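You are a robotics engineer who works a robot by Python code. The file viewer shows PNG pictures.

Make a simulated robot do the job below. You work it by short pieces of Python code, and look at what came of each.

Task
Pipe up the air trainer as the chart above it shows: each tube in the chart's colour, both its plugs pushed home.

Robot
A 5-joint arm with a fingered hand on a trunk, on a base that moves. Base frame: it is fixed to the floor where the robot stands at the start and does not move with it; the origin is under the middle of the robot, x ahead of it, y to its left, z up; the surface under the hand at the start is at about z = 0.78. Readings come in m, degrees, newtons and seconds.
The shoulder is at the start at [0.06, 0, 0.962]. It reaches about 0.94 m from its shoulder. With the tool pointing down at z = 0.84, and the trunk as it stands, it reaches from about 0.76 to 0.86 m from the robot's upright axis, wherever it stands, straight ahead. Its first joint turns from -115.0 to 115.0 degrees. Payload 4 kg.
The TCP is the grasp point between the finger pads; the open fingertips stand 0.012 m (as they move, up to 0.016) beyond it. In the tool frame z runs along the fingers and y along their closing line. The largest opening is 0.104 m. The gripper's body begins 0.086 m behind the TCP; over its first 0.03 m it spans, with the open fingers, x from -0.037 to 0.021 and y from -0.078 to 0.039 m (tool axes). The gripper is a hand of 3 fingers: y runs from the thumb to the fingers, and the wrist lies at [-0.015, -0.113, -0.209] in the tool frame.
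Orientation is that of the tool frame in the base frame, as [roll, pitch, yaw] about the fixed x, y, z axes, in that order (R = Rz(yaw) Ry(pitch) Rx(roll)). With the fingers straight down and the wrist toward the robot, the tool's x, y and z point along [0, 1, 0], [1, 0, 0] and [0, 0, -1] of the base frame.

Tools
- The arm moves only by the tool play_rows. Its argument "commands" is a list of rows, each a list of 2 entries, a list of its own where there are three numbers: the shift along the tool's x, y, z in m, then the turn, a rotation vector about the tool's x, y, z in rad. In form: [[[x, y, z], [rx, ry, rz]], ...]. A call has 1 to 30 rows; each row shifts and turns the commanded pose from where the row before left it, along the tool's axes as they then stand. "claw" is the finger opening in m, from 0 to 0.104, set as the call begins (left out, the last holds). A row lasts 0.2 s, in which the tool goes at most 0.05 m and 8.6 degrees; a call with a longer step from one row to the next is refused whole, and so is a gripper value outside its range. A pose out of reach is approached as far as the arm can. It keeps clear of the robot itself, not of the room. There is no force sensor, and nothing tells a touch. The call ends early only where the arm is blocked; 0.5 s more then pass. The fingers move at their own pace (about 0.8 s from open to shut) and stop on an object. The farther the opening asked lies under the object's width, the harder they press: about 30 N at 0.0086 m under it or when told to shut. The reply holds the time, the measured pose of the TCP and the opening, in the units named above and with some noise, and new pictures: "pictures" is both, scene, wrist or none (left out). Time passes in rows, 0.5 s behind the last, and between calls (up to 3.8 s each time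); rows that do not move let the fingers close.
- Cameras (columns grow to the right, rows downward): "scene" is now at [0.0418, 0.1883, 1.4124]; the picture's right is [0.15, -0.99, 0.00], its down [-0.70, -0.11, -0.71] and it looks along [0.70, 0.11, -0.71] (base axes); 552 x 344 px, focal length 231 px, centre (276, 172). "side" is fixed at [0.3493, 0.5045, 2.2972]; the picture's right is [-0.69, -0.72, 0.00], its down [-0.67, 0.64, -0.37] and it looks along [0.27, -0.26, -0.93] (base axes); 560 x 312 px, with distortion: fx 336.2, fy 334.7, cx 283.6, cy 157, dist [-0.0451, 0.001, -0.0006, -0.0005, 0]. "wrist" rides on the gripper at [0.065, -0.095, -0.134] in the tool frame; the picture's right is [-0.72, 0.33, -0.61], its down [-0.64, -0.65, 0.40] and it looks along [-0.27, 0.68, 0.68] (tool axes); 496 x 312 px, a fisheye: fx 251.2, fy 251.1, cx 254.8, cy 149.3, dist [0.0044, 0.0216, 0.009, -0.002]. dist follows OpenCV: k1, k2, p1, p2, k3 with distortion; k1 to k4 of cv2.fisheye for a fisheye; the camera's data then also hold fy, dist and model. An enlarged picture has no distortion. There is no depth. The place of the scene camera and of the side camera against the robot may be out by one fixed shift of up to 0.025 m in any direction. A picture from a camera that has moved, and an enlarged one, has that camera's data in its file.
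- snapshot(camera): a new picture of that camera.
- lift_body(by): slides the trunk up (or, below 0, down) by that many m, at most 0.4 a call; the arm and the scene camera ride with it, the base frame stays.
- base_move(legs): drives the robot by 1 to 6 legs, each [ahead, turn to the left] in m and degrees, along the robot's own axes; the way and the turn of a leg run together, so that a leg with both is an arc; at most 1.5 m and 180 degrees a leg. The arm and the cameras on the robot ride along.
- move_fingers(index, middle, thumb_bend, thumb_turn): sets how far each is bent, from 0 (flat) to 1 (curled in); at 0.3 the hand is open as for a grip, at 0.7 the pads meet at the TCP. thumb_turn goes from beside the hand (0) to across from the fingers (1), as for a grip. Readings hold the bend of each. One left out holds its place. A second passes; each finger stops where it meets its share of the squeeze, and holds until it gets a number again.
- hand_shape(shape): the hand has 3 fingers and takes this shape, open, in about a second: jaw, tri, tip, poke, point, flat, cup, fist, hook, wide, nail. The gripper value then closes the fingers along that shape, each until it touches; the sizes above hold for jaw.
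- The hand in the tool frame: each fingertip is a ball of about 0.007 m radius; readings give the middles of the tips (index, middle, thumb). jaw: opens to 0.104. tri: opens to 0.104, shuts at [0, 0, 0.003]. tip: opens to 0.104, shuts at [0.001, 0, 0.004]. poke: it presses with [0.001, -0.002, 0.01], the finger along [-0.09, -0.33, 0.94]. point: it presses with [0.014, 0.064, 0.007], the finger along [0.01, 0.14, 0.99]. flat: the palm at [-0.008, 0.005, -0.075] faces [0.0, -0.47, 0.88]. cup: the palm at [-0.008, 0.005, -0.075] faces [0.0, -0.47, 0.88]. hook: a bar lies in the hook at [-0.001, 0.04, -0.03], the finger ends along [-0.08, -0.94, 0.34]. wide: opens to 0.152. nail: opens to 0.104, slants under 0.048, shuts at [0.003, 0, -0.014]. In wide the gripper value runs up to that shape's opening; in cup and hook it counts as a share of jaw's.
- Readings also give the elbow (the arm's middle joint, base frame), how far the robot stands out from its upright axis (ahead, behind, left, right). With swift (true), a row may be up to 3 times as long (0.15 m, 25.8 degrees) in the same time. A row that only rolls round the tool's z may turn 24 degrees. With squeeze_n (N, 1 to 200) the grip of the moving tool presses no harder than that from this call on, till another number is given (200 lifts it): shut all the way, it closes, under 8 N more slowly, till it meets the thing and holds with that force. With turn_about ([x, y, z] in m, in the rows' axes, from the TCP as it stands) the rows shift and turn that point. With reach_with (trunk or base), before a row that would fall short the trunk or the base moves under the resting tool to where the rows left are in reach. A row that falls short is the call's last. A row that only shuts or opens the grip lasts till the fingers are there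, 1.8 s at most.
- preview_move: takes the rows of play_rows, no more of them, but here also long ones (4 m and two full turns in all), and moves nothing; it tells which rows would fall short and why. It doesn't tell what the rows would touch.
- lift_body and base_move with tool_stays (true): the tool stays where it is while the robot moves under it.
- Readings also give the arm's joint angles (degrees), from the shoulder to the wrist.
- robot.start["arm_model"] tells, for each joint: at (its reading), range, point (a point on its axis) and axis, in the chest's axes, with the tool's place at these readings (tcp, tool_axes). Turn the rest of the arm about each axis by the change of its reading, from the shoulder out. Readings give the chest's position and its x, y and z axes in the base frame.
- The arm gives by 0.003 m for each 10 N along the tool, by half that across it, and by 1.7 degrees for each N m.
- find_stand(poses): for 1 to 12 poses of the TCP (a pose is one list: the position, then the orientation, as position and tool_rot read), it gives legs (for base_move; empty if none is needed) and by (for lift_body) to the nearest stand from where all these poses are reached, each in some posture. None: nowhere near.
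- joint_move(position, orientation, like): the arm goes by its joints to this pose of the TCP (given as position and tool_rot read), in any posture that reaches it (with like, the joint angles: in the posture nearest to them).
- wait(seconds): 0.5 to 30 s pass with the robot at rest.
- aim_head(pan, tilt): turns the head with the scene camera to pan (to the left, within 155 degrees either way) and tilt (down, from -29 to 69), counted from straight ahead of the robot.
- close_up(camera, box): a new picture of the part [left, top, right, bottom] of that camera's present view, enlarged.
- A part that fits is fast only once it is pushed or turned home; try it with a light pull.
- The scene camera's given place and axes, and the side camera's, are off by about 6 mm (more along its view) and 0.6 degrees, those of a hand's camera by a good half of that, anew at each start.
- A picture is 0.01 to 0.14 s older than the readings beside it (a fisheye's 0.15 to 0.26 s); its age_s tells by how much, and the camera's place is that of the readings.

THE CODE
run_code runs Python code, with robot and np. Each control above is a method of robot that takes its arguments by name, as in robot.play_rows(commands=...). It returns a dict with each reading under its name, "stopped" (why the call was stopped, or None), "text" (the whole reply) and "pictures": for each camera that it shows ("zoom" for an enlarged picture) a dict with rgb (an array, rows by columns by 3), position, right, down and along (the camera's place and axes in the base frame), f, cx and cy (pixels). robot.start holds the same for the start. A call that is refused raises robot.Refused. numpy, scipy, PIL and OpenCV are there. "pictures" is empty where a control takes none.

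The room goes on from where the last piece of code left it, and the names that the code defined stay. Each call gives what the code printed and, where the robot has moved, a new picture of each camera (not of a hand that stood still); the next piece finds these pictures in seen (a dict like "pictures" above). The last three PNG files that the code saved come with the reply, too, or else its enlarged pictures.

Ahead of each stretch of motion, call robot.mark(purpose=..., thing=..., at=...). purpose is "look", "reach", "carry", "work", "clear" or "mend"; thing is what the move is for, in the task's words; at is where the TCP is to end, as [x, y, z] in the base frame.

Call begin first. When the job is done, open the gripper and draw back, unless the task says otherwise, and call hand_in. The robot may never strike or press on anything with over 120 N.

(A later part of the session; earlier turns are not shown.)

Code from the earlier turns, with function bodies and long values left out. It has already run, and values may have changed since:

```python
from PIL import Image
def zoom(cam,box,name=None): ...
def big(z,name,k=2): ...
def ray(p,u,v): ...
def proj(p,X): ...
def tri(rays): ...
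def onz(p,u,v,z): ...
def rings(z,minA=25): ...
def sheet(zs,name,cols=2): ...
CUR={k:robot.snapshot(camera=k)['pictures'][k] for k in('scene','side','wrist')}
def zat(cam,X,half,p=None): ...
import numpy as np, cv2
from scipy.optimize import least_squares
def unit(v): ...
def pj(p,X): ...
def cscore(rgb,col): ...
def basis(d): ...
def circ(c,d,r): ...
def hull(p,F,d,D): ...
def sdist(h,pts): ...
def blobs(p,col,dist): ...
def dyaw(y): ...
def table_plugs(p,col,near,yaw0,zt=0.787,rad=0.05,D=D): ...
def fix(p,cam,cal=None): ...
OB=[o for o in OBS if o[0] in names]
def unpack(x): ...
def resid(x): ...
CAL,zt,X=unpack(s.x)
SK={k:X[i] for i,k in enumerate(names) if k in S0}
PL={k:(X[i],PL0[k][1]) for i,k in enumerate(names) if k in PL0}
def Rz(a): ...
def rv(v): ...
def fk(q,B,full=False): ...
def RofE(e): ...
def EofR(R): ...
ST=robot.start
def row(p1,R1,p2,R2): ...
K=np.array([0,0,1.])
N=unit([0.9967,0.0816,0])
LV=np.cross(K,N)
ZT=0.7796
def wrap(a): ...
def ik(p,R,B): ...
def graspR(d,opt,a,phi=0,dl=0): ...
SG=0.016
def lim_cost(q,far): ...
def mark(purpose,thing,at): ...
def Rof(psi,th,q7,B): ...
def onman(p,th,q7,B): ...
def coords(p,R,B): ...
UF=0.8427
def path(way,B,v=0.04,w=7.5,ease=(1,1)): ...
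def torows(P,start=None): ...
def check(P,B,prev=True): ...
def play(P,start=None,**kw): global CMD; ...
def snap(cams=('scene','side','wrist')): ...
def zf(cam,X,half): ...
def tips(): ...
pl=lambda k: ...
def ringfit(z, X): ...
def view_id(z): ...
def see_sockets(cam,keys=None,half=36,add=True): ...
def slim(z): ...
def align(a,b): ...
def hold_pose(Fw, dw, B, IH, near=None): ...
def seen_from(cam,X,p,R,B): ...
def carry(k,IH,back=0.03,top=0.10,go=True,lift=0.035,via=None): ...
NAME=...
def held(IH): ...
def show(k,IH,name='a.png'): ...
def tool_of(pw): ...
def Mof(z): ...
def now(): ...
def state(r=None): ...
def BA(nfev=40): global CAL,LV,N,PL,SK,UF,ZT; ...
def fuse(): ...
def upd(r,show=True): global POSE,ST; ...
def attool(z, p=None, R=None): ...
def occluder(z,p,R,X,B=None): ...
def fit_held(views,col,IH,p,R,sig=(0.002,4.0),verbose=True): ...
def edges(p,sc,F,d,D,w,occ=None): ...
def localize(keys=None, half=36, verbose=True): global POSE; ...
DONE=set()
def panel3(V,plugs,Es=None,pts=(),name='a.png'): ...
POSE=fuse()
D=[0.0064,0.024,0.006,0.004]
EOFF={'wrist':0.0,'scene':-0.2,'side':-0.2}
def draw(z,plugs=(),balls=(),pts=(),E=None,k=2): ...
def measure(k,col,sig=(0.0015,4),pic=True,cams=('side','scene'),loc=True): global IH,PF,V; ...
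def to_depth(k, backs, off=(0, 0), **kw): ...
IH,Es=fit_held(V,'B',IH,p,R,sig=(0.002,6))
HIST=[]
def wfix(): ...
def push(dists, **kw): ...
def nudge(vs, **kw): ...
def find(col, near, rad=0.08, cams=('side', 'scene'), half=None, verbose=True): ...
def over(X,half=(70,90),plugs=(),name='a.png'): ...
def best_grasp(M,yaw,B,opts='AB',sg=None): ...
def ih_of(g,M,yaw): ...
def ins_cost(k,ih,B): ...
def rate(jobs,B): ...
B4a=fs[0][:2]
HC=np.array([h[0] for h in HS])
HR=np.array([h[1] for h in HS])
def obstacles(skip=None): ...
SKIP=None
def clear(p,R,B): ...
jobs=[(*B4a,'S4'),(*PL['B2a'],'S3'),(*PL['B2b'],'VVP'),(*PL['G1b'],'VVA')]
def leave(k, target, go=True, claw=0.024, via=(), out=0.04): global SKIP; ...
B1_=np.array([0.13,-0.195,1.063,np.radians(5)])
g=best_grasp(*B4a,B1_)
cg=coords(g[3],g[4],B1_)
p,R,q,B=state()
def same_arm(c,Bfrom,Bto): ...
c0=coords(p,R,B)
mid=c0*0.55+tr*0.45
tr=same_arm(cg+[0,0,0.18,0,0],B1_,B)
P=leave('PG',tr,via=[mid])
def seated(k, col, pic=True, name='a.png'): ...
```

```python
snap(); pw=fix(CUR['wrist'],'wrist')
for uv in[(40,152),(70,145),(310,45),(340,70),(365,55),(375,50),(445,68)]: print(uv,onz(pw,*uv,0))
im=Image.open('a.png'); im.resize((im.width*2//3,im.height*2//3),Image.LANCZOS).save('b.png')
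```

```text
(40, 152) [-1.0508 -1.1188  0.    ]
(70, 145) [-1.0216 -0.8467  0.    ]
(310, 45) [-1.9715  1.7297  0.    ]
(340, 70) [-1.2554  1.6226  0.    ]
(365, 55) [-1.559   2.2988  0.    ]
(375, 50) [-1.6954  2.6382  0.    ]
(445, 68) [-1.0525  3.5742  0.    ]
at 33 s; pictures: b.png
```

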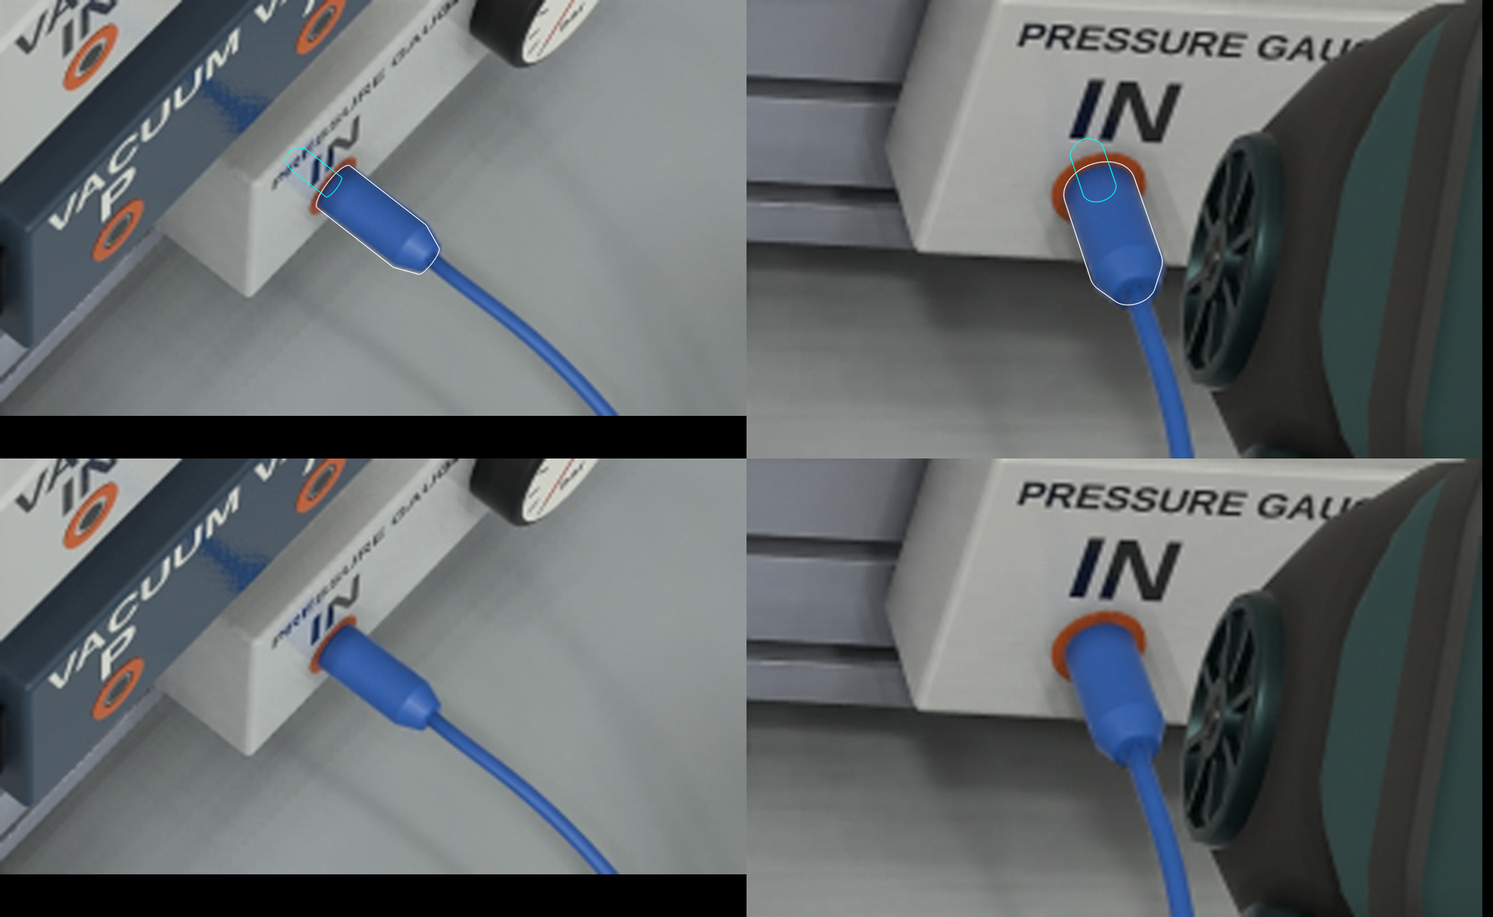

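```python
def drive(Bt,back=False):
    x,y,h=ST['robot x, y, heading']; c=state()[3]; dx,dy=Bt[0]-c[0],Bt[1]-c[1]; L=np.hypot(dx,dy); a=np.arctan2(dy,dx); h=c[3]
    if back: a=wrap(a+np.pi); L=-L
    legs=[[0,float(np.degrees(wrap(a-h)))],[float(L),0],[0,float(np.degrees(wrap(Bt[3]-a)))]]
    legs=[l for l in legs if abs(l[0])>0.005 or abs(l[1])>1.5]; print('legs',np.round(legs,3).tolist())
    r=upd(robot.base_move(legs=legs)); print('base',r['robot x, y, heading'],r['chest position'],np.degrees(state()[3][3]))
    return r
mark('reach','other plug of the blue tube',g[3])
upd(robot.lift_body(by=0.10))
r=drive(B1_)
snap()
_=see_sockets('scene',['SDA','SVP','S1','CRA','CRB','S3','S4','VPV','VPI'],half=46,add=False)
```

```text
t 34.5 stop None p [ 0.3934 -0.0523  0.9719] w 0.0254 q [   2.5   34.1   95.8  102.5 -126.8] tips [0.0003, 0.0187, 0.004] [0.0001, -0.0204, 0.0037] bend [0.6, 0.93, 0.6, 1.0]
legs [[0.0, -56.249], [0.235, 0.0], [0.0, 61.249]]
t 41.6 stop None p [ 0.528  -0.2138  0.9722] w 0.0254 q [   2.5   34.1   95.7  102.6 -126.9] tips [0.0003, 0.0187, 0.004] [0.0001, -0.0204, 0.0037] bend [0.6, 0.93, 0.6, 1.0]
base [0.13, -0.1955, 5.1] [0.1307, -0.1956, 1.0622] 5.01391480891882
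   scene SDA dpx [-0.6  0.9] r 8.29 n 72 res 0.06
   scene SVP dpx [-0.3  1.1] r 9.02 n 72 res 0.07
   scene S1 dpx [-0.4  1.2] r 8.34 n 72 res 0.09
   scene CRA dpx [-0.4  1. ] r 8.23 n 72 res 0.02
   scene CRB dpx [-0.4  1. ] r 8.29 n 72 res 0.04
   scene S3 dpx [-0.4  1.1] r 8.30 n 72 res 0.08
   scene S4 dpx [-0.4  1.1] r 8.29 n 72 res 0.07
   scene VPV dpx [0.4 1. ] r 8.27 n 72 res 0.03
   scene VPI dpx [0.1 1. ] r 8.27 n 72 res 0.03
at 42 s; pictures: scene, wrist, side, 342_zoom.png, 343_zoom.png, 344_zoom.png
```

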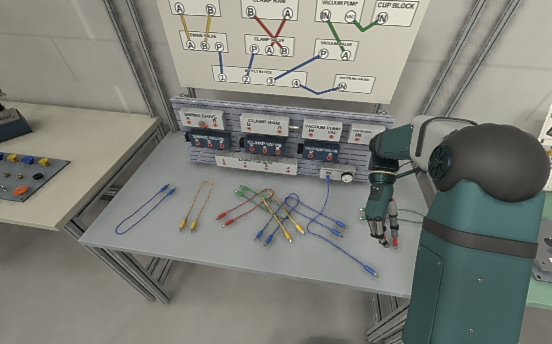

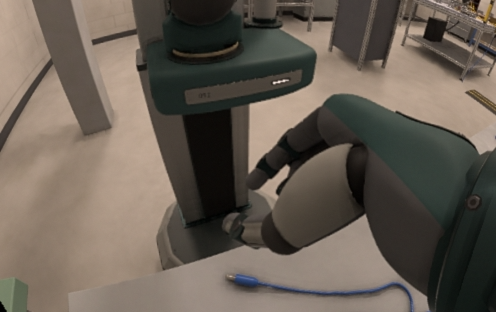

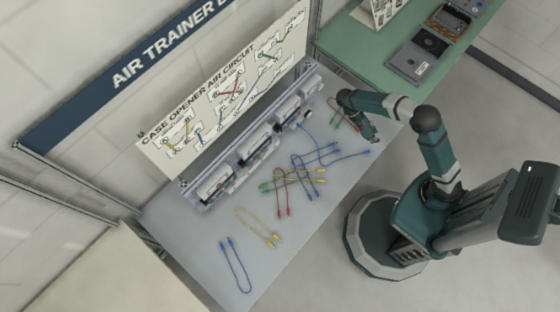

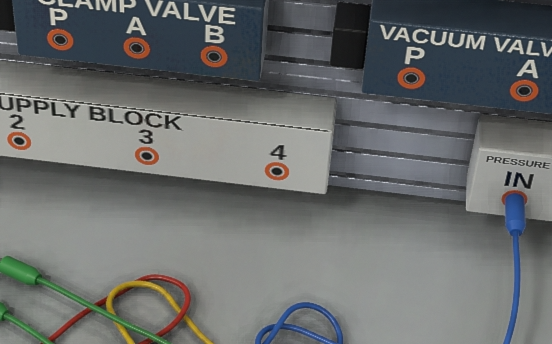

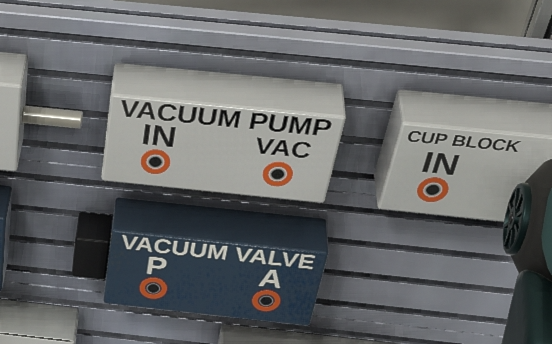

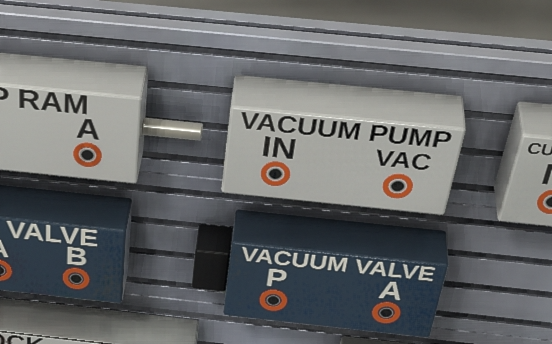

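```python
SCFIX=np.zeros(6); _fix=fix
def fix(p,cam,cal=None):
    if cam=='scene' and cal is None:
        c=CAL['scene'].copy(); c[:6]+=SCFIX; return _fix(p,cam,{cam:c})
    return _fix(p,cam,cal)
def loc_scene(add=True):
    global SCFIX
    SCFIX=np.zeros(6); snap(('scene',)); O=[]; pf=fix(CUR['scene'],'scene')
    for k in SK:
        if k in DONE: continue
        u,v=proj(pf,SK[k])
        if not(8<u<544 and 8<v<336): continue
        z=zf('scene',SK[k],46); r=ringfit(z,SK[k])
        if r is None or r[2]<66 or r[3]>0.12 or np.linalg.norm(r[0]-pj(z,SK[k])[0])>8: continue
        O.append((k,z['raw'],r[0]))
        if add: OB.append((k,'scene',slim(z),r[0],0.5))
    def f(x):
        c=CAL['scene'].copy(); c[:6]+=x
        return np.concatenate([x/np.r_[[.001]*3,[.001]*3]]+[(pj(_fix(z,'scene',{'scene':c}),SK[k])[0]-uv)/0.4 for k,z,uv in O])
    s=least_squares(f,np.zeros(6),x_scale=1e-3,loss='soft_l1'); SCFIX=s.x; print('  scene fix',(s.x*1000).round(1),len(O),'rms',np.std(s.fun[6:]).round(2) if O else None)
    return O
O=loc_scene(); BA(); loc_scene(False)
def merge(fs):
    fs=[f for f in fs if f[3]>45]; w=np.array([f[3]**2 for f in fs],float); w/=w.sum(); y0=fs[int(w.argmax())][1]
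    return sum(f[0]*a for f,a in zip(fs,w)),y0+sum(wrap(f[1]-y0)*a for f,a in zip(fs,w))
snap(); TG=merge(find('B',B4a[0],0.02)); print(TG)
def approach(TG,thing,opts='AB',h=0.035,via=(),go=True,claw=0.024,purpose='reach'):
    global G_
    p,R,q,B=state(); G_=best_grasp(*TG,B,opts); print('  grasp',G_[1],round(G_[0],1),G_[2].round(1),np.degrees(G_[5]).round(0),np.round(clear(G_[3],G_[4],B)[:2],3))
    cg=coords(G_[3],G_[4],B); c0=coords(p,R,B)
    P=path([c0]+list(via)+[cg+[0,0,h,0,0]],B)
    if check(P,B) and go:
        mark(purpose,thing,G_[3]); play(P,claw=claw)
    return P
def refine(TG,col,pic=True):
    snap(('wrist',)); M,y=TG; z=attool(zf('wrist',M,55)); sc=cscore(z['rgb'],col); p,R,q,B=state(); x=np.zeros(4)
    mk=lambda x:(M+x[:3]+dyaw(y+x[3])*.015,dyaw(y+x[3])); s_=z['f']/((M-z['position'])@z['along'])
    for w in(0.004,0.003,0.002,0.001):
        E=edges(z,sc,*mk(x),D,w*s_,occluder(z,p,R,M))
        def f(x):
            e=sdist(hull(z,*mk(x),D),E)+0.3; return np.r_[x/[.001,.001,.0008,.03],np.sign(e)*np.sqrt(np.log1p(e*e))*0.4]
        s=least_squares(f,x,x_scale=[.001]*3+[.02]); x=s.x
    print('  refine mm',(x[:3]*1000).round(1),'deg %.1f'%np.degrees(x[3]),'edges',len(E),'res %.2f'%np.median(abs(sdist(hull(z,*mk(x),D),E))))
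    if pic:
        T=tips(); z2=attool(zf('wrist',(M+T[0]+T[2])/3,75)); sheet([draw(z,plugs=[mk(x)],E=E,k=1),draw(z2,plugs=[mk(x)],balls=[(T[0],.007),(T[2],.007)],k=1)],'a.png')
    return M+x[:3],y+x[3]
approach(TG,'other plug of the blue tube')
TG2=refine(TG,'B')
```

```text
scene fix [ 0.4 -0.1  0.   0.2 -0.4  0.8] 19 rms 0.33
BA rms 0.45 max 3.1 ZT 0.7818 yaw 4.72 UF 0.8448
{'scene': array([ 5.7,  8.3, -8.8,  0.8, -0.3,  5.4, 12.2,  6.5, -7. ]), 'side': array([-6.2, -1. , -1.7, -1.2, -0.2,  2.1,  8. ,  3.1, -4. ]), 'wrist': array([ 1. ,  1.2, -1.2, -0.3, -1.6,  0.5, -0. , -0. ,  0. ])}
views [[ 1.4  0.6 -0.5  0.1 -1.5 -0.5]
 [-0.2 -0.3 -0.1 -0.2  0.2  0.4]
 [ 0.  -0.5 -0.5 -0.   0.   0.2]
 [ 0.3  0.1 -0.2  0.  -0.3 -0.1]
 [-0.3  0.1  0.3  0.1  0.4  0. ]
 [-0.3  0.2  0.4  0.1  0.6 -0. ]
 [ 0.2 -0.9 -0.5 -0.5 -0.7  0.3]
 [ 0.6  0.4 -0.3 -0.  -0.6 -0.2]]
tips [array([-1.8, -2.5]), array([6.3, 4. ]), array([-0.8,  1.5]), array([-0.1,  0.1])]
  scene fix [ 0.2 -0.1 -0.   0.1 -0.1  0.3] 19 rms 0.24
  found B side [ 0.5284 -0.2166  0.7878] yaw -119.6 good edges 112
  found B scene [ 0.5286 -0.2173  0.7878] yaw -119.2 good edges 103
(array([ 0.5285, -0.2169,  0.7878]), np.float64(-2.0839227837943213))
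  grasp B 1.3 [38.6 -0.7 -7.6] [   3.   55.   93.   83. -128.] [0.007 0.1  ]
rows 6 min table 0.042 panel 0.077 far 0.000 qmin [   3.   36.   95.   86. -128.] qmax [   3.   50.   97.  101. -127.]
every row is in reach
t 43.5 stop None p [ 0.5294 -0.2145  0.8275] w 0.0254 q [   2.5   50.3   95.    86.8 -127.3] tips [0.0003, 0.0187, 0.004] [0.0001, -0.0204, 0.0037] bend [0.6, 0.93, 0.6, 1.0]
   off mm [-0.4 -0.7  1.9] deg [-0.19  0.18 -0.03]
numpy/_core/fromnumeric.py:3860: RuntimeWarning: Mean of empty slice.
  return _methods._mean(a, axis=axis, dtype=dtype,
numpy/_core/_methods.py:144: RuntimeWarning: invalid value encountered in scalar divide
  ret = ret.dtype.type(ret / rcount)
  refine mm [0. 0. 0.] deg 0.0 edges 0 res nan
at 44 s; pictures: scene, wrist, side, a.png
```

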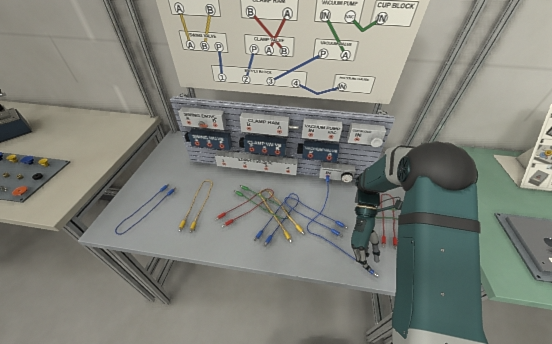

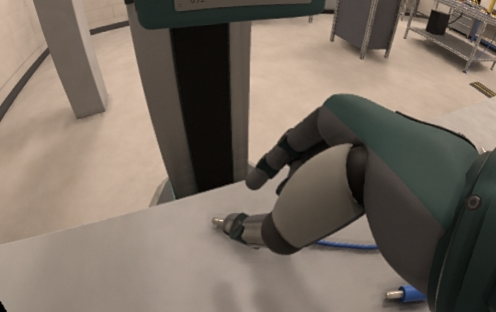

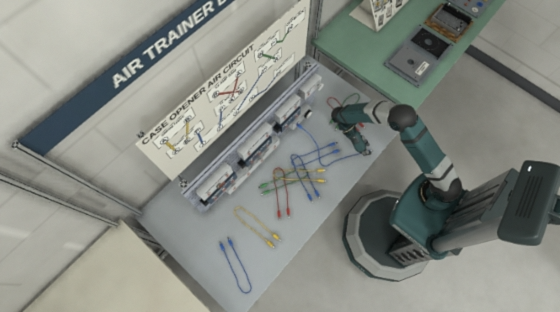

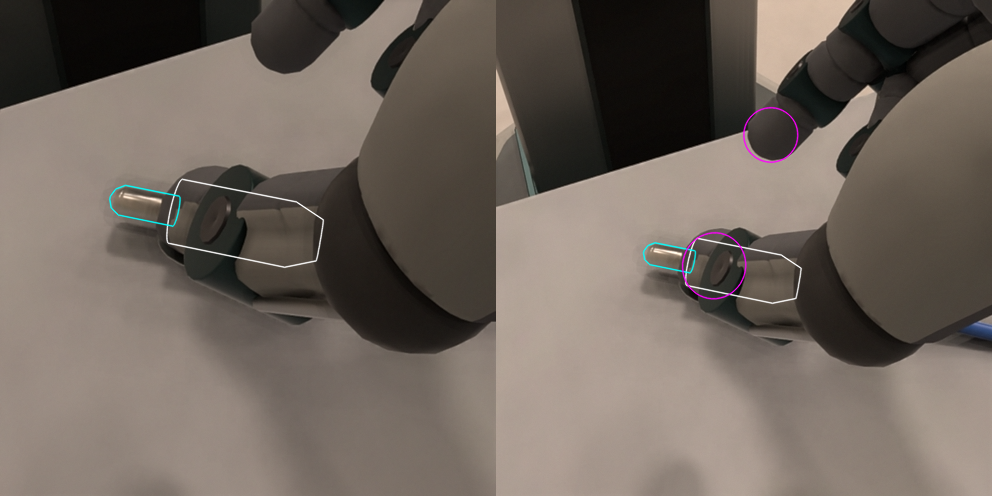

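```python
def grab(TG,col,thing,dest,dz=-0.0008,opts=None,side=0.0,purpose='reach'):
    global IH,G_
    p,R,q,B=state(); M,y=TG; d=dyaw(y); G_=best_grasp(M+K*dz+np.cross(K,d)*side,y,B,opts or G_[1]); cg=coords(G_[3],G_[4],B)
    P=path([coords(p,R,B),cg+[0,0,0.012,0,0],cg],B,v=0.018)
    if not check(P,B): return
    mark(purpose,thing,G_[3]); play(P)
    upd(robot.play_rows(commands=[[[0,0,0],[0,0,0]]]*3,claw=0.0,squeeze_n=8,pictures='none'))
    p,R,q,B=state(); tp=np.array(ST['fingertips']); ih=(R.T@(M+d*.015-p),R.T@d); mid=(tp[0]+tp[2])/2
    c=ih[0]+ih[1]*((mid-ih[0])@ih[1]); IH=(ih[0]+np.array([0,mid[1]-c[1],0]),ih[1]); wfix()
    mark('carry','plug to socket '+NAME[dest],SK[dest]-N*.018)
    upd(robot.play_rows(commands=[[list(R.T@[0,0,0.008]),[0,0,0]]]*3,pictures='none'))
    snap(); wfix(); p,R,q,B=state(); F,d=held(IH); z=attool(zf('wrist',F-d*.008,45))
    IH,Es=fit_held([z],col,IH,p,R,sig=(0.0015,3)); T=tips()
    sheet([HIST[-2],draw(z,plugs=[held(IH)],E=Es[0],balls=[(T[0],.007),(T[2],.007)],k=1)],'a.png')
grab(TG,'B','other plug of the blue tube','S4')
```

```text
rows 4 min table 0.006 panel 0.086 far 0.000 qmin [   3.   51.   93.   83. -128.] qmax [   3.   55.   95.   86. -127.]
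every row is in reach
t 44.6 stop None p [ 0.5306 -0.2135  0.7919] w 0.026 q [   2.4   55.    93.1   83.6 -127.2] tips [0.0017, 0.0198, 0.0043] [0.0005, -0.0194, 0.0032] bend [0.6, 0.93, 0.6, 1.0]
   off mm [0.9 0.3 2.1] deg [-0.26 -0.27  0.01]
t 45.7 stop None p [ 0.5313 -0.2136  0.7919] w 0.0008 q [   2.4   55.    93.    83.8 -127.2] tips [0.0007, 0.0109, 0.0056] [0.0024, -0.0132, 0.0039] bend [0.64, 0.93, 0.68, 1.0]
t 46.9 stop None p [ 0.5316 -0.2138  0.8129] w 0.0052 q [   2.5   52.    94.4   85.2 -127.3] tips [0.0015, 0.0096, 0.0044] [0.0013, -0.013, 0.0031] bend [0.66, 0.98, 0.67, 1.0]
  fit: moved mm [-2.7 -0.3 -0.1] turned deg 2.2 edges [('wrist', 54, 0.57)] tip sd [0.7 0.4 1.2]
  IH (array([ 0.0098, -0.0028,  0.015 ]), array([ 0.7823, -0.0943,  0.6157])) a 38.2 delta -5.4 sg 13.6 off [-2.2  0.2  2.8]
at 47 s; pictures: scene, wrist, side, a.png
```

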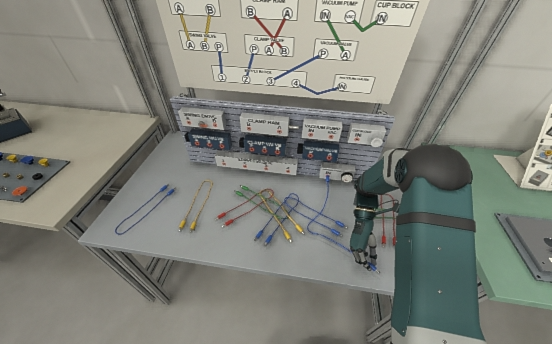

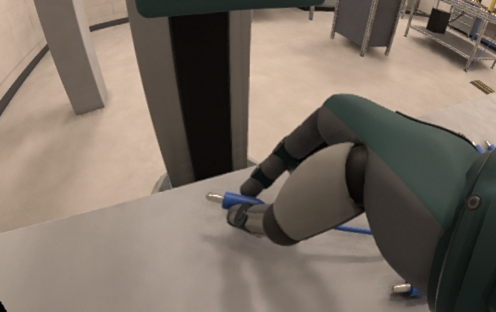

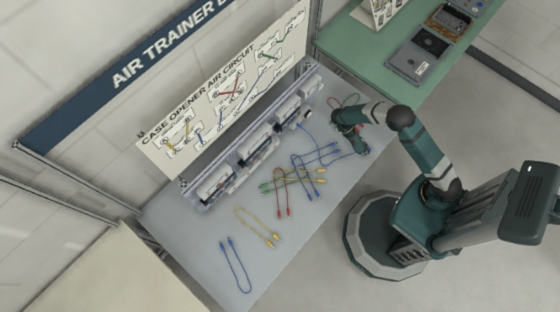

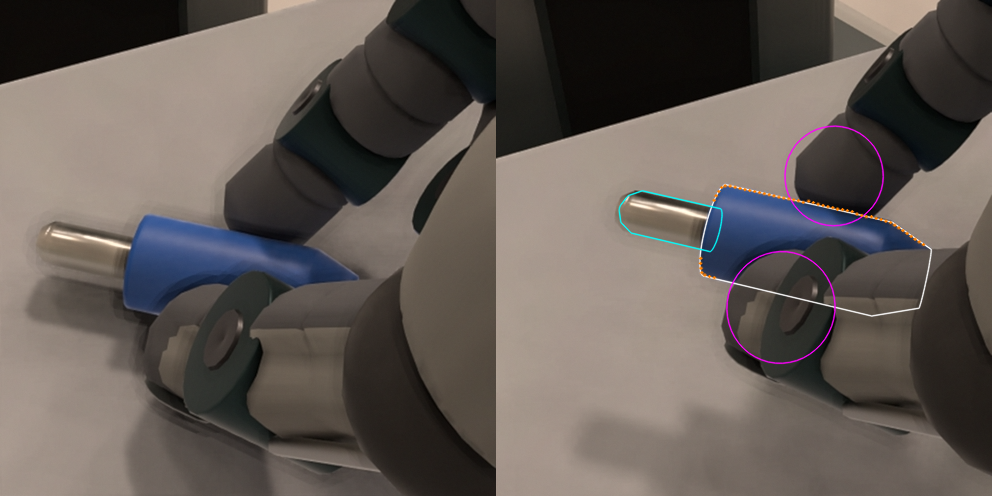

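```python
def inhand(col,sig=(0.0015,3)):
    global IH
    snap(); p,R,q,B=state(); F,d=held(IH)
    V=[attool(zf('wrist',F-d*.006,45)),zf('side',F,14),zf('scene',F-d*.005,16)]
    ih,Es=fit_held(V,col,IH,p,R,sig=sig); panel3(V,[held(ih)],Es); return ih
ih=inhand('B')
P=carry('S4',IH,lift=0.02,top=0.12,go=False)
p,R,q,B=state()
for p_,R_ in P[::2]: print(p_,np.degrees(clear(p_,R_,B)[2]).round(0),np.round(clear(p_,R_,B)[:2],3),R_@IH[1])
```

```text
fit: moved mm [ 1.7 -0.3  0.7] turned deg 1.6 edges [('wrist', 48, 0.56), ('side', 66, 0.8), ('scene', 68, 0.59)] tip sd [0.1 0.1 0.2]
  IH (array([ 0.0112, -0.0032,  0.016 ]), array([ 0.7648, -0.1005,  0.6364])) a 39.8 delta -5.8 sg 15.5 off [-2.   0.   2.4]
rows 39 min table 0.038 panel 0.041 far 0.000 qmin [ -21.   25.   91.    9. -127.] qmax [  3.  50. 113.  88. 143.]
every row is in reach
[ 0.5316 -0.2138  0.831 ] [   3.   50.   95.   87. -127.] [0.047 0.082] [-0.5239 -0.8518  0.0055]
[ 0.5396 -0.2029  0.8759] [   1.   44.   96.   88. -115.] [0.094 0.075] [-0.618  -0.7801  0.098 ]
[ 0.5494 -0.1897  0.893 ] [ -1.  42.  95.  87. -99.] [0.105 0.078] [-0.7421 -0.6498  0.1645]
[ 0.5592 -0.1765  0.9039] [ -3.  41.  94.  85. -84.] [0.111 0.084] [-0.8584 -0.4807  0.1792]
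[ 0.569  -0.1633  0.9118] [ -3.  40.  92.  83. -69.] [0.115 0.09 ] [-0.9478 -0.283   0.1467]
[ 0.5788 -0.15    0.9179] [ -4.  39.  91.  80. -55.] [0.117 0.092] [-0.9947 -0.0684  0.0765]
[ 0.5887 -0.1367  0.9225] [ -4.  37.  91.  78. -40.] [0.12  0.091] [-0.9884  0.1504 -0.0197]
[ 0.5988 -0.1231  0.9262] [ -5.  36.  91.  75. -26.] [0.124 0.093] [-0.924   0.3603 -0.1285]
[ 0.6091 -0.1092  0.929 ] [ -5.  35.  91.  72. -11.] [0.127 0.097] [-0.8018  0.5487 -0.2366]
[ 0.6197 -0.0948  0.931 ] [-5. 33. 92. 68.  3.] [0.131 0.103] [-0.6278  0.7044 -0.3312]
[ 0.6309 -0.0797  0.9324] [-6. 31. 94. 64. 18.] [0.135 0.112] [-0.4121  0.8181 -0.4012]
[ 0.643  -0.0634  0.9329] [-7. 29. 96. 59. 33.] [0.137 0.119] [-0.1688  0.8832 -0.4376]
[ 0.6541 -0.0456  0.931 ] [-8. 27. 99. 54. 48.] [0.138 0.124] [ 0.0855  0.8962 -0.4353]
[ 0.6626 -0.0266  0.9254] [-10.  26. 103.  47.  64.] [0.133 0.121] [ 0.3327  0.8571 -0.3933]
[ 0.6705 -0.0067  0.9171] [-12.  25. 107.  39.  80.] [0.125 0.118] [ 0.5556  0.7683 -0.3177]
[0.6792 0.0143 0.9066] [-14.  25. 110.  31.  96.] [0.113 0.119] [ 0.7398  0.6354 -0.2214]
[0.6903 0.0366 0.8935] [-17.  26. 112.  22. 113.] [0.097 0.121] [ 0.876   0.4663 -0.1229]
[0.7075 0.0607 0.8768] [-19.  30. 112.  14. 129.] [0.077 0.118] [ 0.9613  0.2721 -0.0424]
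[0.7517 0.0897 0.8498] [-21.  39. 104.   9. 143.] [0.047 0.082] [ 0.9963  0.0859 -0.0003]
[0.7926 0.0944 0.8414] [-20.  45.  95.  13. 142.] [0.038 0.041] [ 0.9966  0.0824 -0.    ]
at 47 s; pictures: scene, wrist, side, a.png
```

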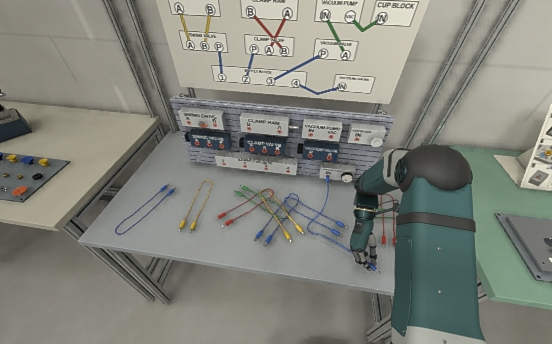

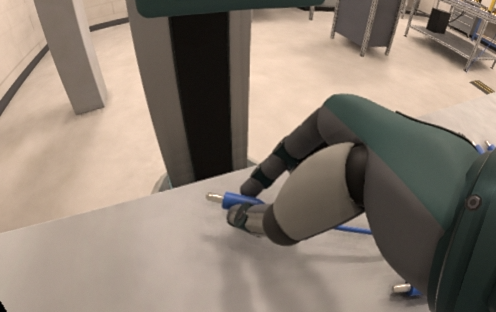

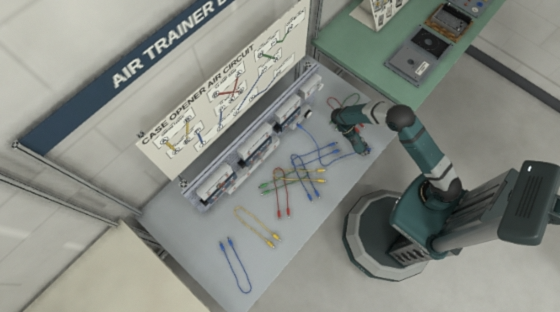

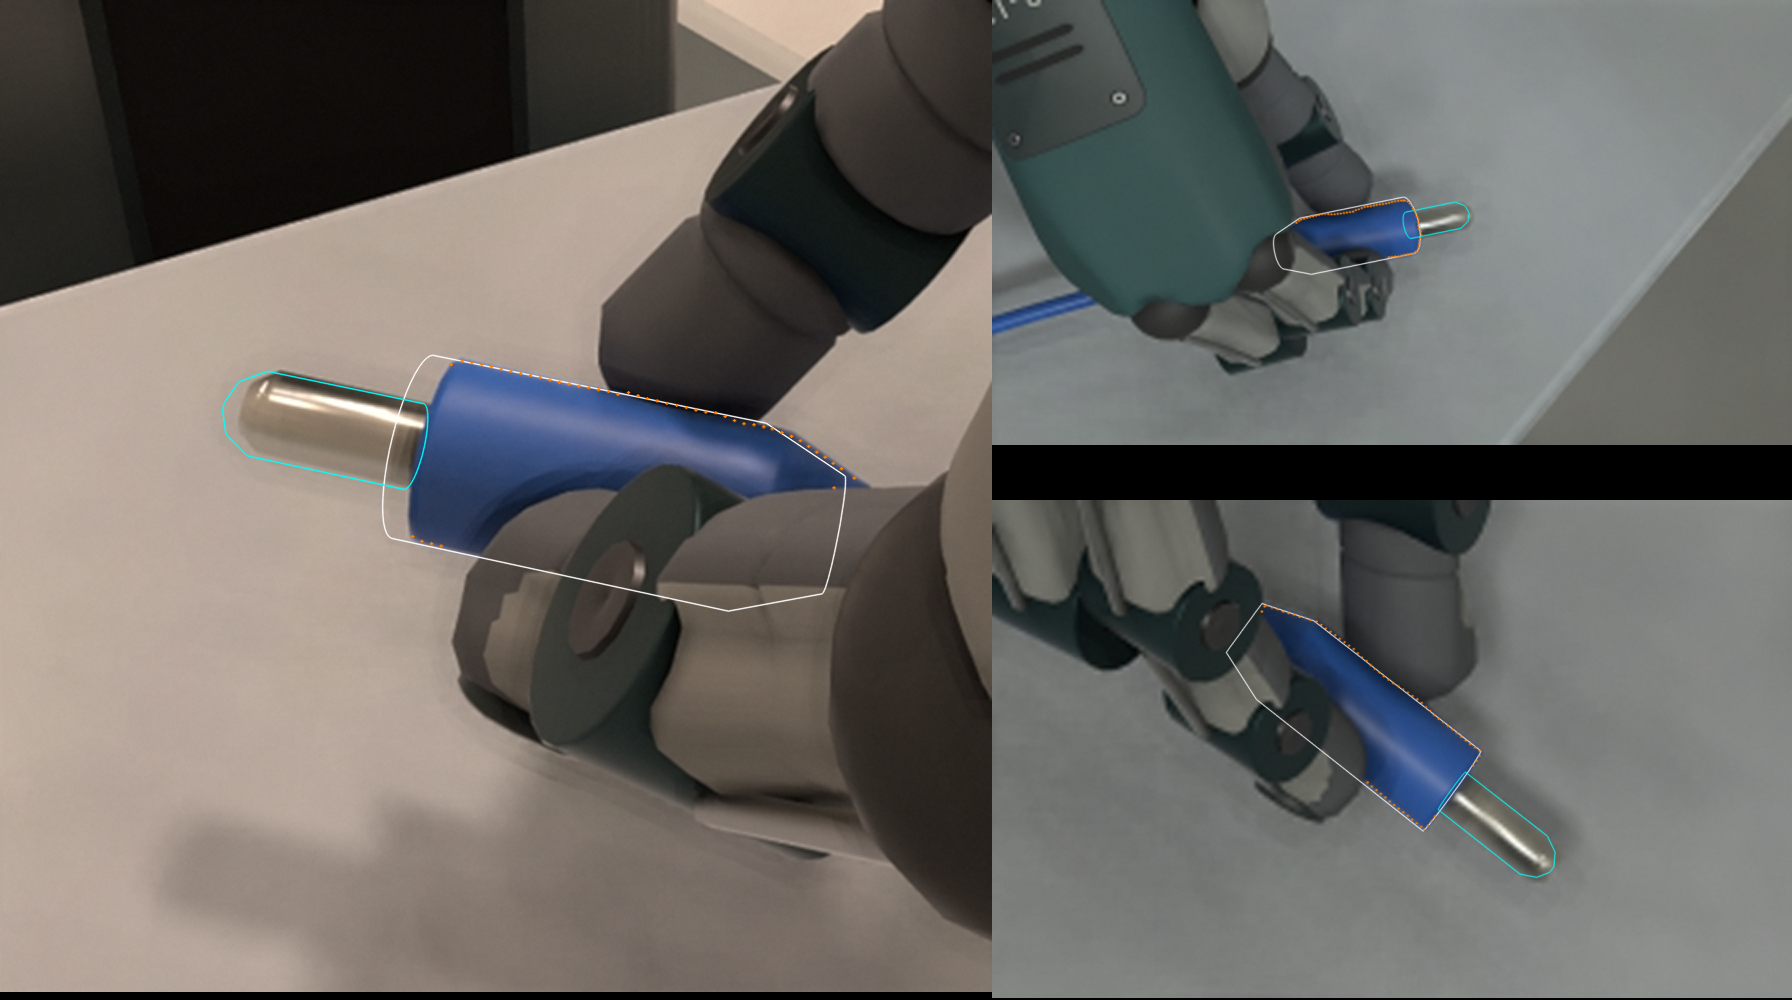

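```python
def fit_held(views,col,IH,p,R,sig=(0.002,4.0),verbose=True,psig=0.0006):
    global POSE
    F0=p+R@IH[0]; d0=R@IH[1]; a,b=basis(d0); M0=F0-d0*SG
    tp=np.array(ST['fingertips']); mid=p+R@(tp[0]+tp[2])/2; yy=R[:,1]
    def mk(x,z=None):
        d=unit(d0+a*x[3]+b*x[4]); return M0+x[:3]+d*SG+(x[5:8] if z is not None and z['cam']!='wrist' else 0),d
    SC=[cscore(z['rgb'],col) for z in views]; x=np.zeros(8)
    for w in(0.004,0.003,0.002,0.0012,0.001):
        Es=[]
        for z,sc in zip(views,SC):
            F,d=mk(x,z); Es.append(edges(z,sc,F,d,D,max(2,w*z['f']/((F-z['position'])@z['along'])),occluder(z,p,R,F-d*SG)))
        def f(x):
            F,d=mk(x); c=F+d*((mid-F)@d)
            r=[x[:3]/sig[0],x[3:5]/np.radians(sig[1]),[((c-mid)@yy)/0.0006],x[5:]/psig]
            for z,E in zip(views,Es):
                if len(E)>5:
                    e=(sdist(hull(z,*mk(x,z),D),E)-EOFF[z['cam']])/(1.0 if z['cam']=='wrist' else 0.6); r.append(np.sign(e)*np.sqrt(np.log1p(e*e))*0.4)
            return np.concatenate(r)
        s=least_squares(f,x,x_scale=[.001]*3+[.02]*2+[.001]*3); x=s.x
    F,d=mk(x); J=s.jac; Cv=np.linalg.inv(J.T@J); G=np.c_[np.eye(3),a*0.03,b*0.03,np.eye(3)]; sd=np.sqrt(np.diag(G@Cv@G.T))
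    IH2=(R.T@(F-p),R.T@d); c=IH2[0]+IH2[1]*((((tp[0]+tp[2])/2)-IH2[0])@IH2[1])
    if verbose:
        print('  fit: moved mm',(R.T@x[:3]*1000).round(1),'turned %.1f'%np.degrees(np.hypot(*x[3:5])),'pose',(x[5:]*1000).round(1),'edges',[(z['cam'],len(E),round(float(np.median(abs(sdist(hull(z,*mk(x,z),D),E)))),2) if len(E) else 0) for z,E in zip(views,Es)],'tip sd',(sd*1000).round(1))
        print('  a %.1f delta %.1f sg %.1f off'%(np.degrees(np.arctan2(IH2[1][2],abs(IH2[1][0]))),np.degrees(np.arcsin(IH2[1][1])),(IH2[0]-c)@IH2[1]*1000),((c-(tp[0]+tp[2])/2)*1000).round(1))
    POSE=(p+x[5:],R)
    for z in views:
        if z['cam']=='wrist': z['position']=z['position']+x[5:]
    return IH2,Es
def inhand(col,sig=(0.0015,3),pic=True):
    snap(); p,R,q,B=state(); F,d=held(IH)
    V=[attool(zf('wrist',F-d*.006,45)),zf('side',F,14),zf('scene',F-d*.005,16)]
    ih,Es=fit_held(V,col,IH,p,R,sig=sig,psig=0.0012)
    if pic: panel3(V,[held(ih)],Es)
    return ih
IH=inhand('B',pic=False)
_path=path
def path(way,B,v=0.042,w=8.2,ease=(1,1)): return _path(way,B,v,w,ease)
P=carry('S4',IH,lift=0.02,top=0.15,back=0.024)
measure('S4','B',sig=(0.002,6))
```

```text
fit: moved mm [-0.  0. -0.] turned 0.6 pose [-0.9 -1.6  0.6] edges [('wrist', 54, 0.5), ('side', 66, 1.0), ('scene', 68, 0.67)] tip sd [0.2 0.2 0.5]
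  a 38.8 delta -5.1 sg 13.6 off [-2.2  0.2  2.8]
rows 36 min table 0.038 panel 0.035 far 0.000 qmin [ -21.   23.   90.    9. -127.] qmax [  3.  49. 112.  89. 143.]
every row is in reach
t 55.3 stop None p [0.7988 0.0984 0.8417] w 0.0071 q [-19.7  45.3  93.5  12.7 142.7] tips [0.0015, 0.0103, 0.0041] [0.0014, -0.0132, 0.003] bend [0.66, 1.0, 0.66, 1.0]
   off mm [0.3 3.5 0.4] deg [ 0.41 -0.12 -0.3 ]
  localize [('VVP', 0.7), ('S3', 0.7), ('S4', 0.7)] shift mm [ 0.8 -0.1  0.9] deg [-0.07  0.06 -0.01] res [-0.2  0.2 -0.6  0.4  0.8 -0.8]
  fit: moved mm [-0.1 -0.2  0.1] turned 3.2 pose [ 0.2 -0.2  0.2] edges [('wrist', 53, 0.45), ('side', 48, 0.45), ('scene', 47, 0.39)] tip sd [0.2 0.3 0.7]
  a 41.9 delta -4.6 sg 14.0 off [-2.7 -0.2  3. ]
  tip off [-8.4  4.4  0.5] face off [-22.4   3.9   1. ] dir deg [ 2.  -2.1]
at 55 s; pictures: scene, wrist, side, a.png
```

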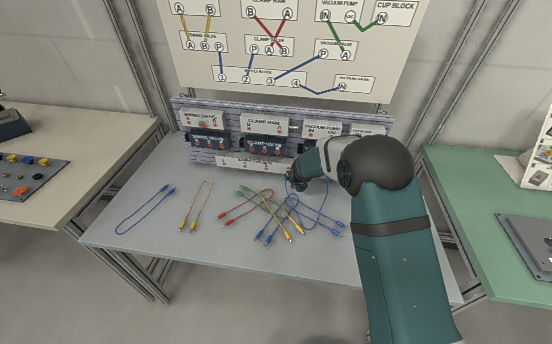

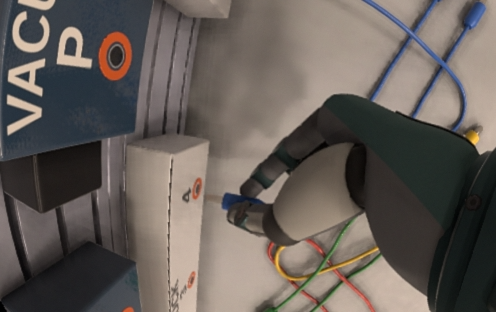

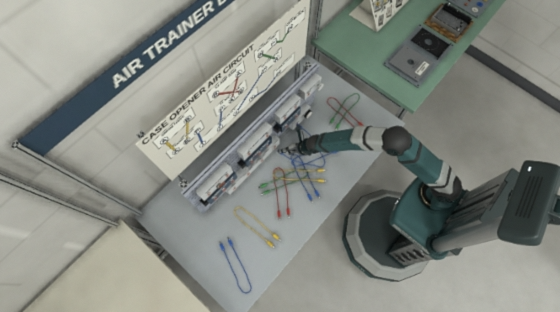

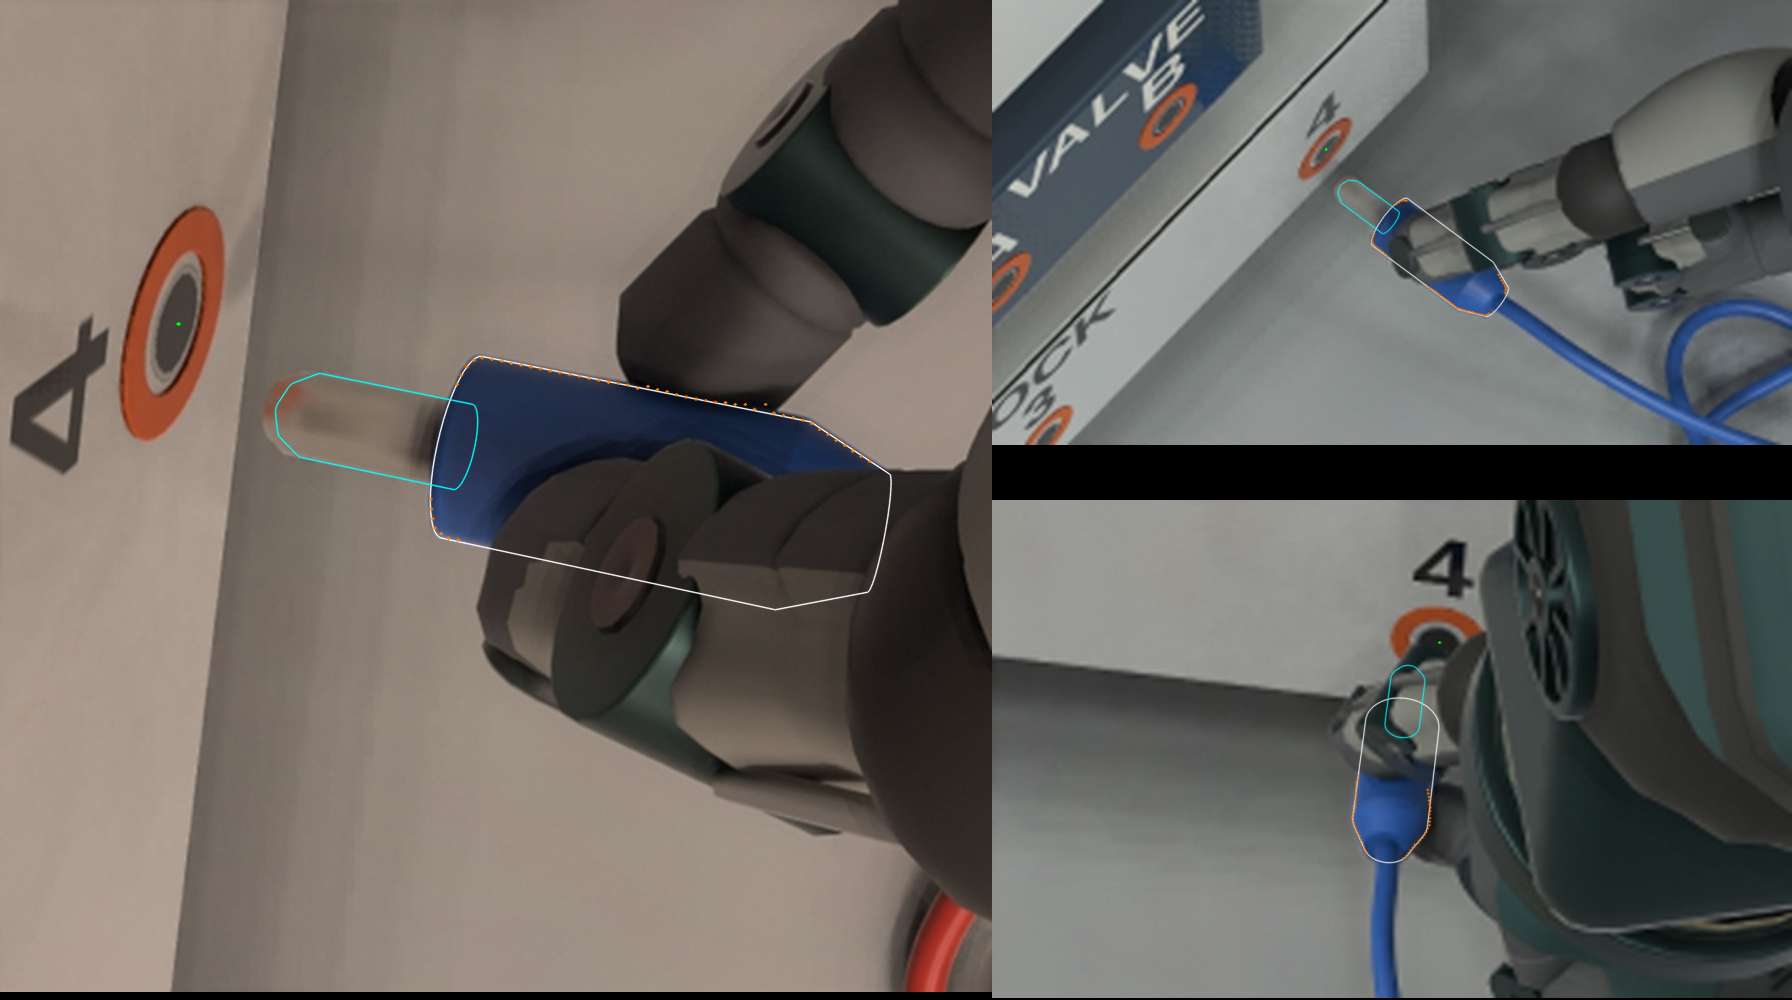

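```python
LP=0.0145
to_depth('S4',[0.020,0.0172])
measure('S4','B')
```

```text
rows 2 min table 0.037 panel 0.029 far 0.000 qmin [-19.  45.  95.   8. 145.] qmax [-19.  46.  95.   9. 145.]
every row is in reach
t 56.2 stop None p [0.8034 0.0937 0.8396] w 0.0077 q [-19.3  45.7  94.7   9.  144.5] tips [0.0015, 0.0103, 0.0041] [0.0006, -0.0121, 0.0019] bend [0.66, 0.99, 0.66, 1.0]
   off mm [-1.6 -1.5 -1.4] deg [-0.2   0.21  0.1 ]
  localize [('VVP', 0.7), ('S3', 0.7), ('S4', 0.7)] shift mm [0.7 0.9 1.1] deg [ 0.02 -0.01 -0.04] res [-0.   0.2 -0.5  0.8  0.3 -1.2]
  fit: moved mm [0.1 0.3 0.2] turned 0.7 pose [ 0.3 -0.4  0.3] edges [('wrist', 57, 0.52), ('side', 48, 0.47), ('scene', 45, 0.31)] tip sd [0.2 0.3 0.6]
  a 42.6 delta -4.5 sg 14.9 off [-2.9 -0.4  3.1]
  tip off [-3.2 -0.8 -0.7] face off [-17.7  -0.9  -0.5] dir deg [ 0.6 -0.7]
at 56 s; pictures: scene, wrist, side, a.png
```

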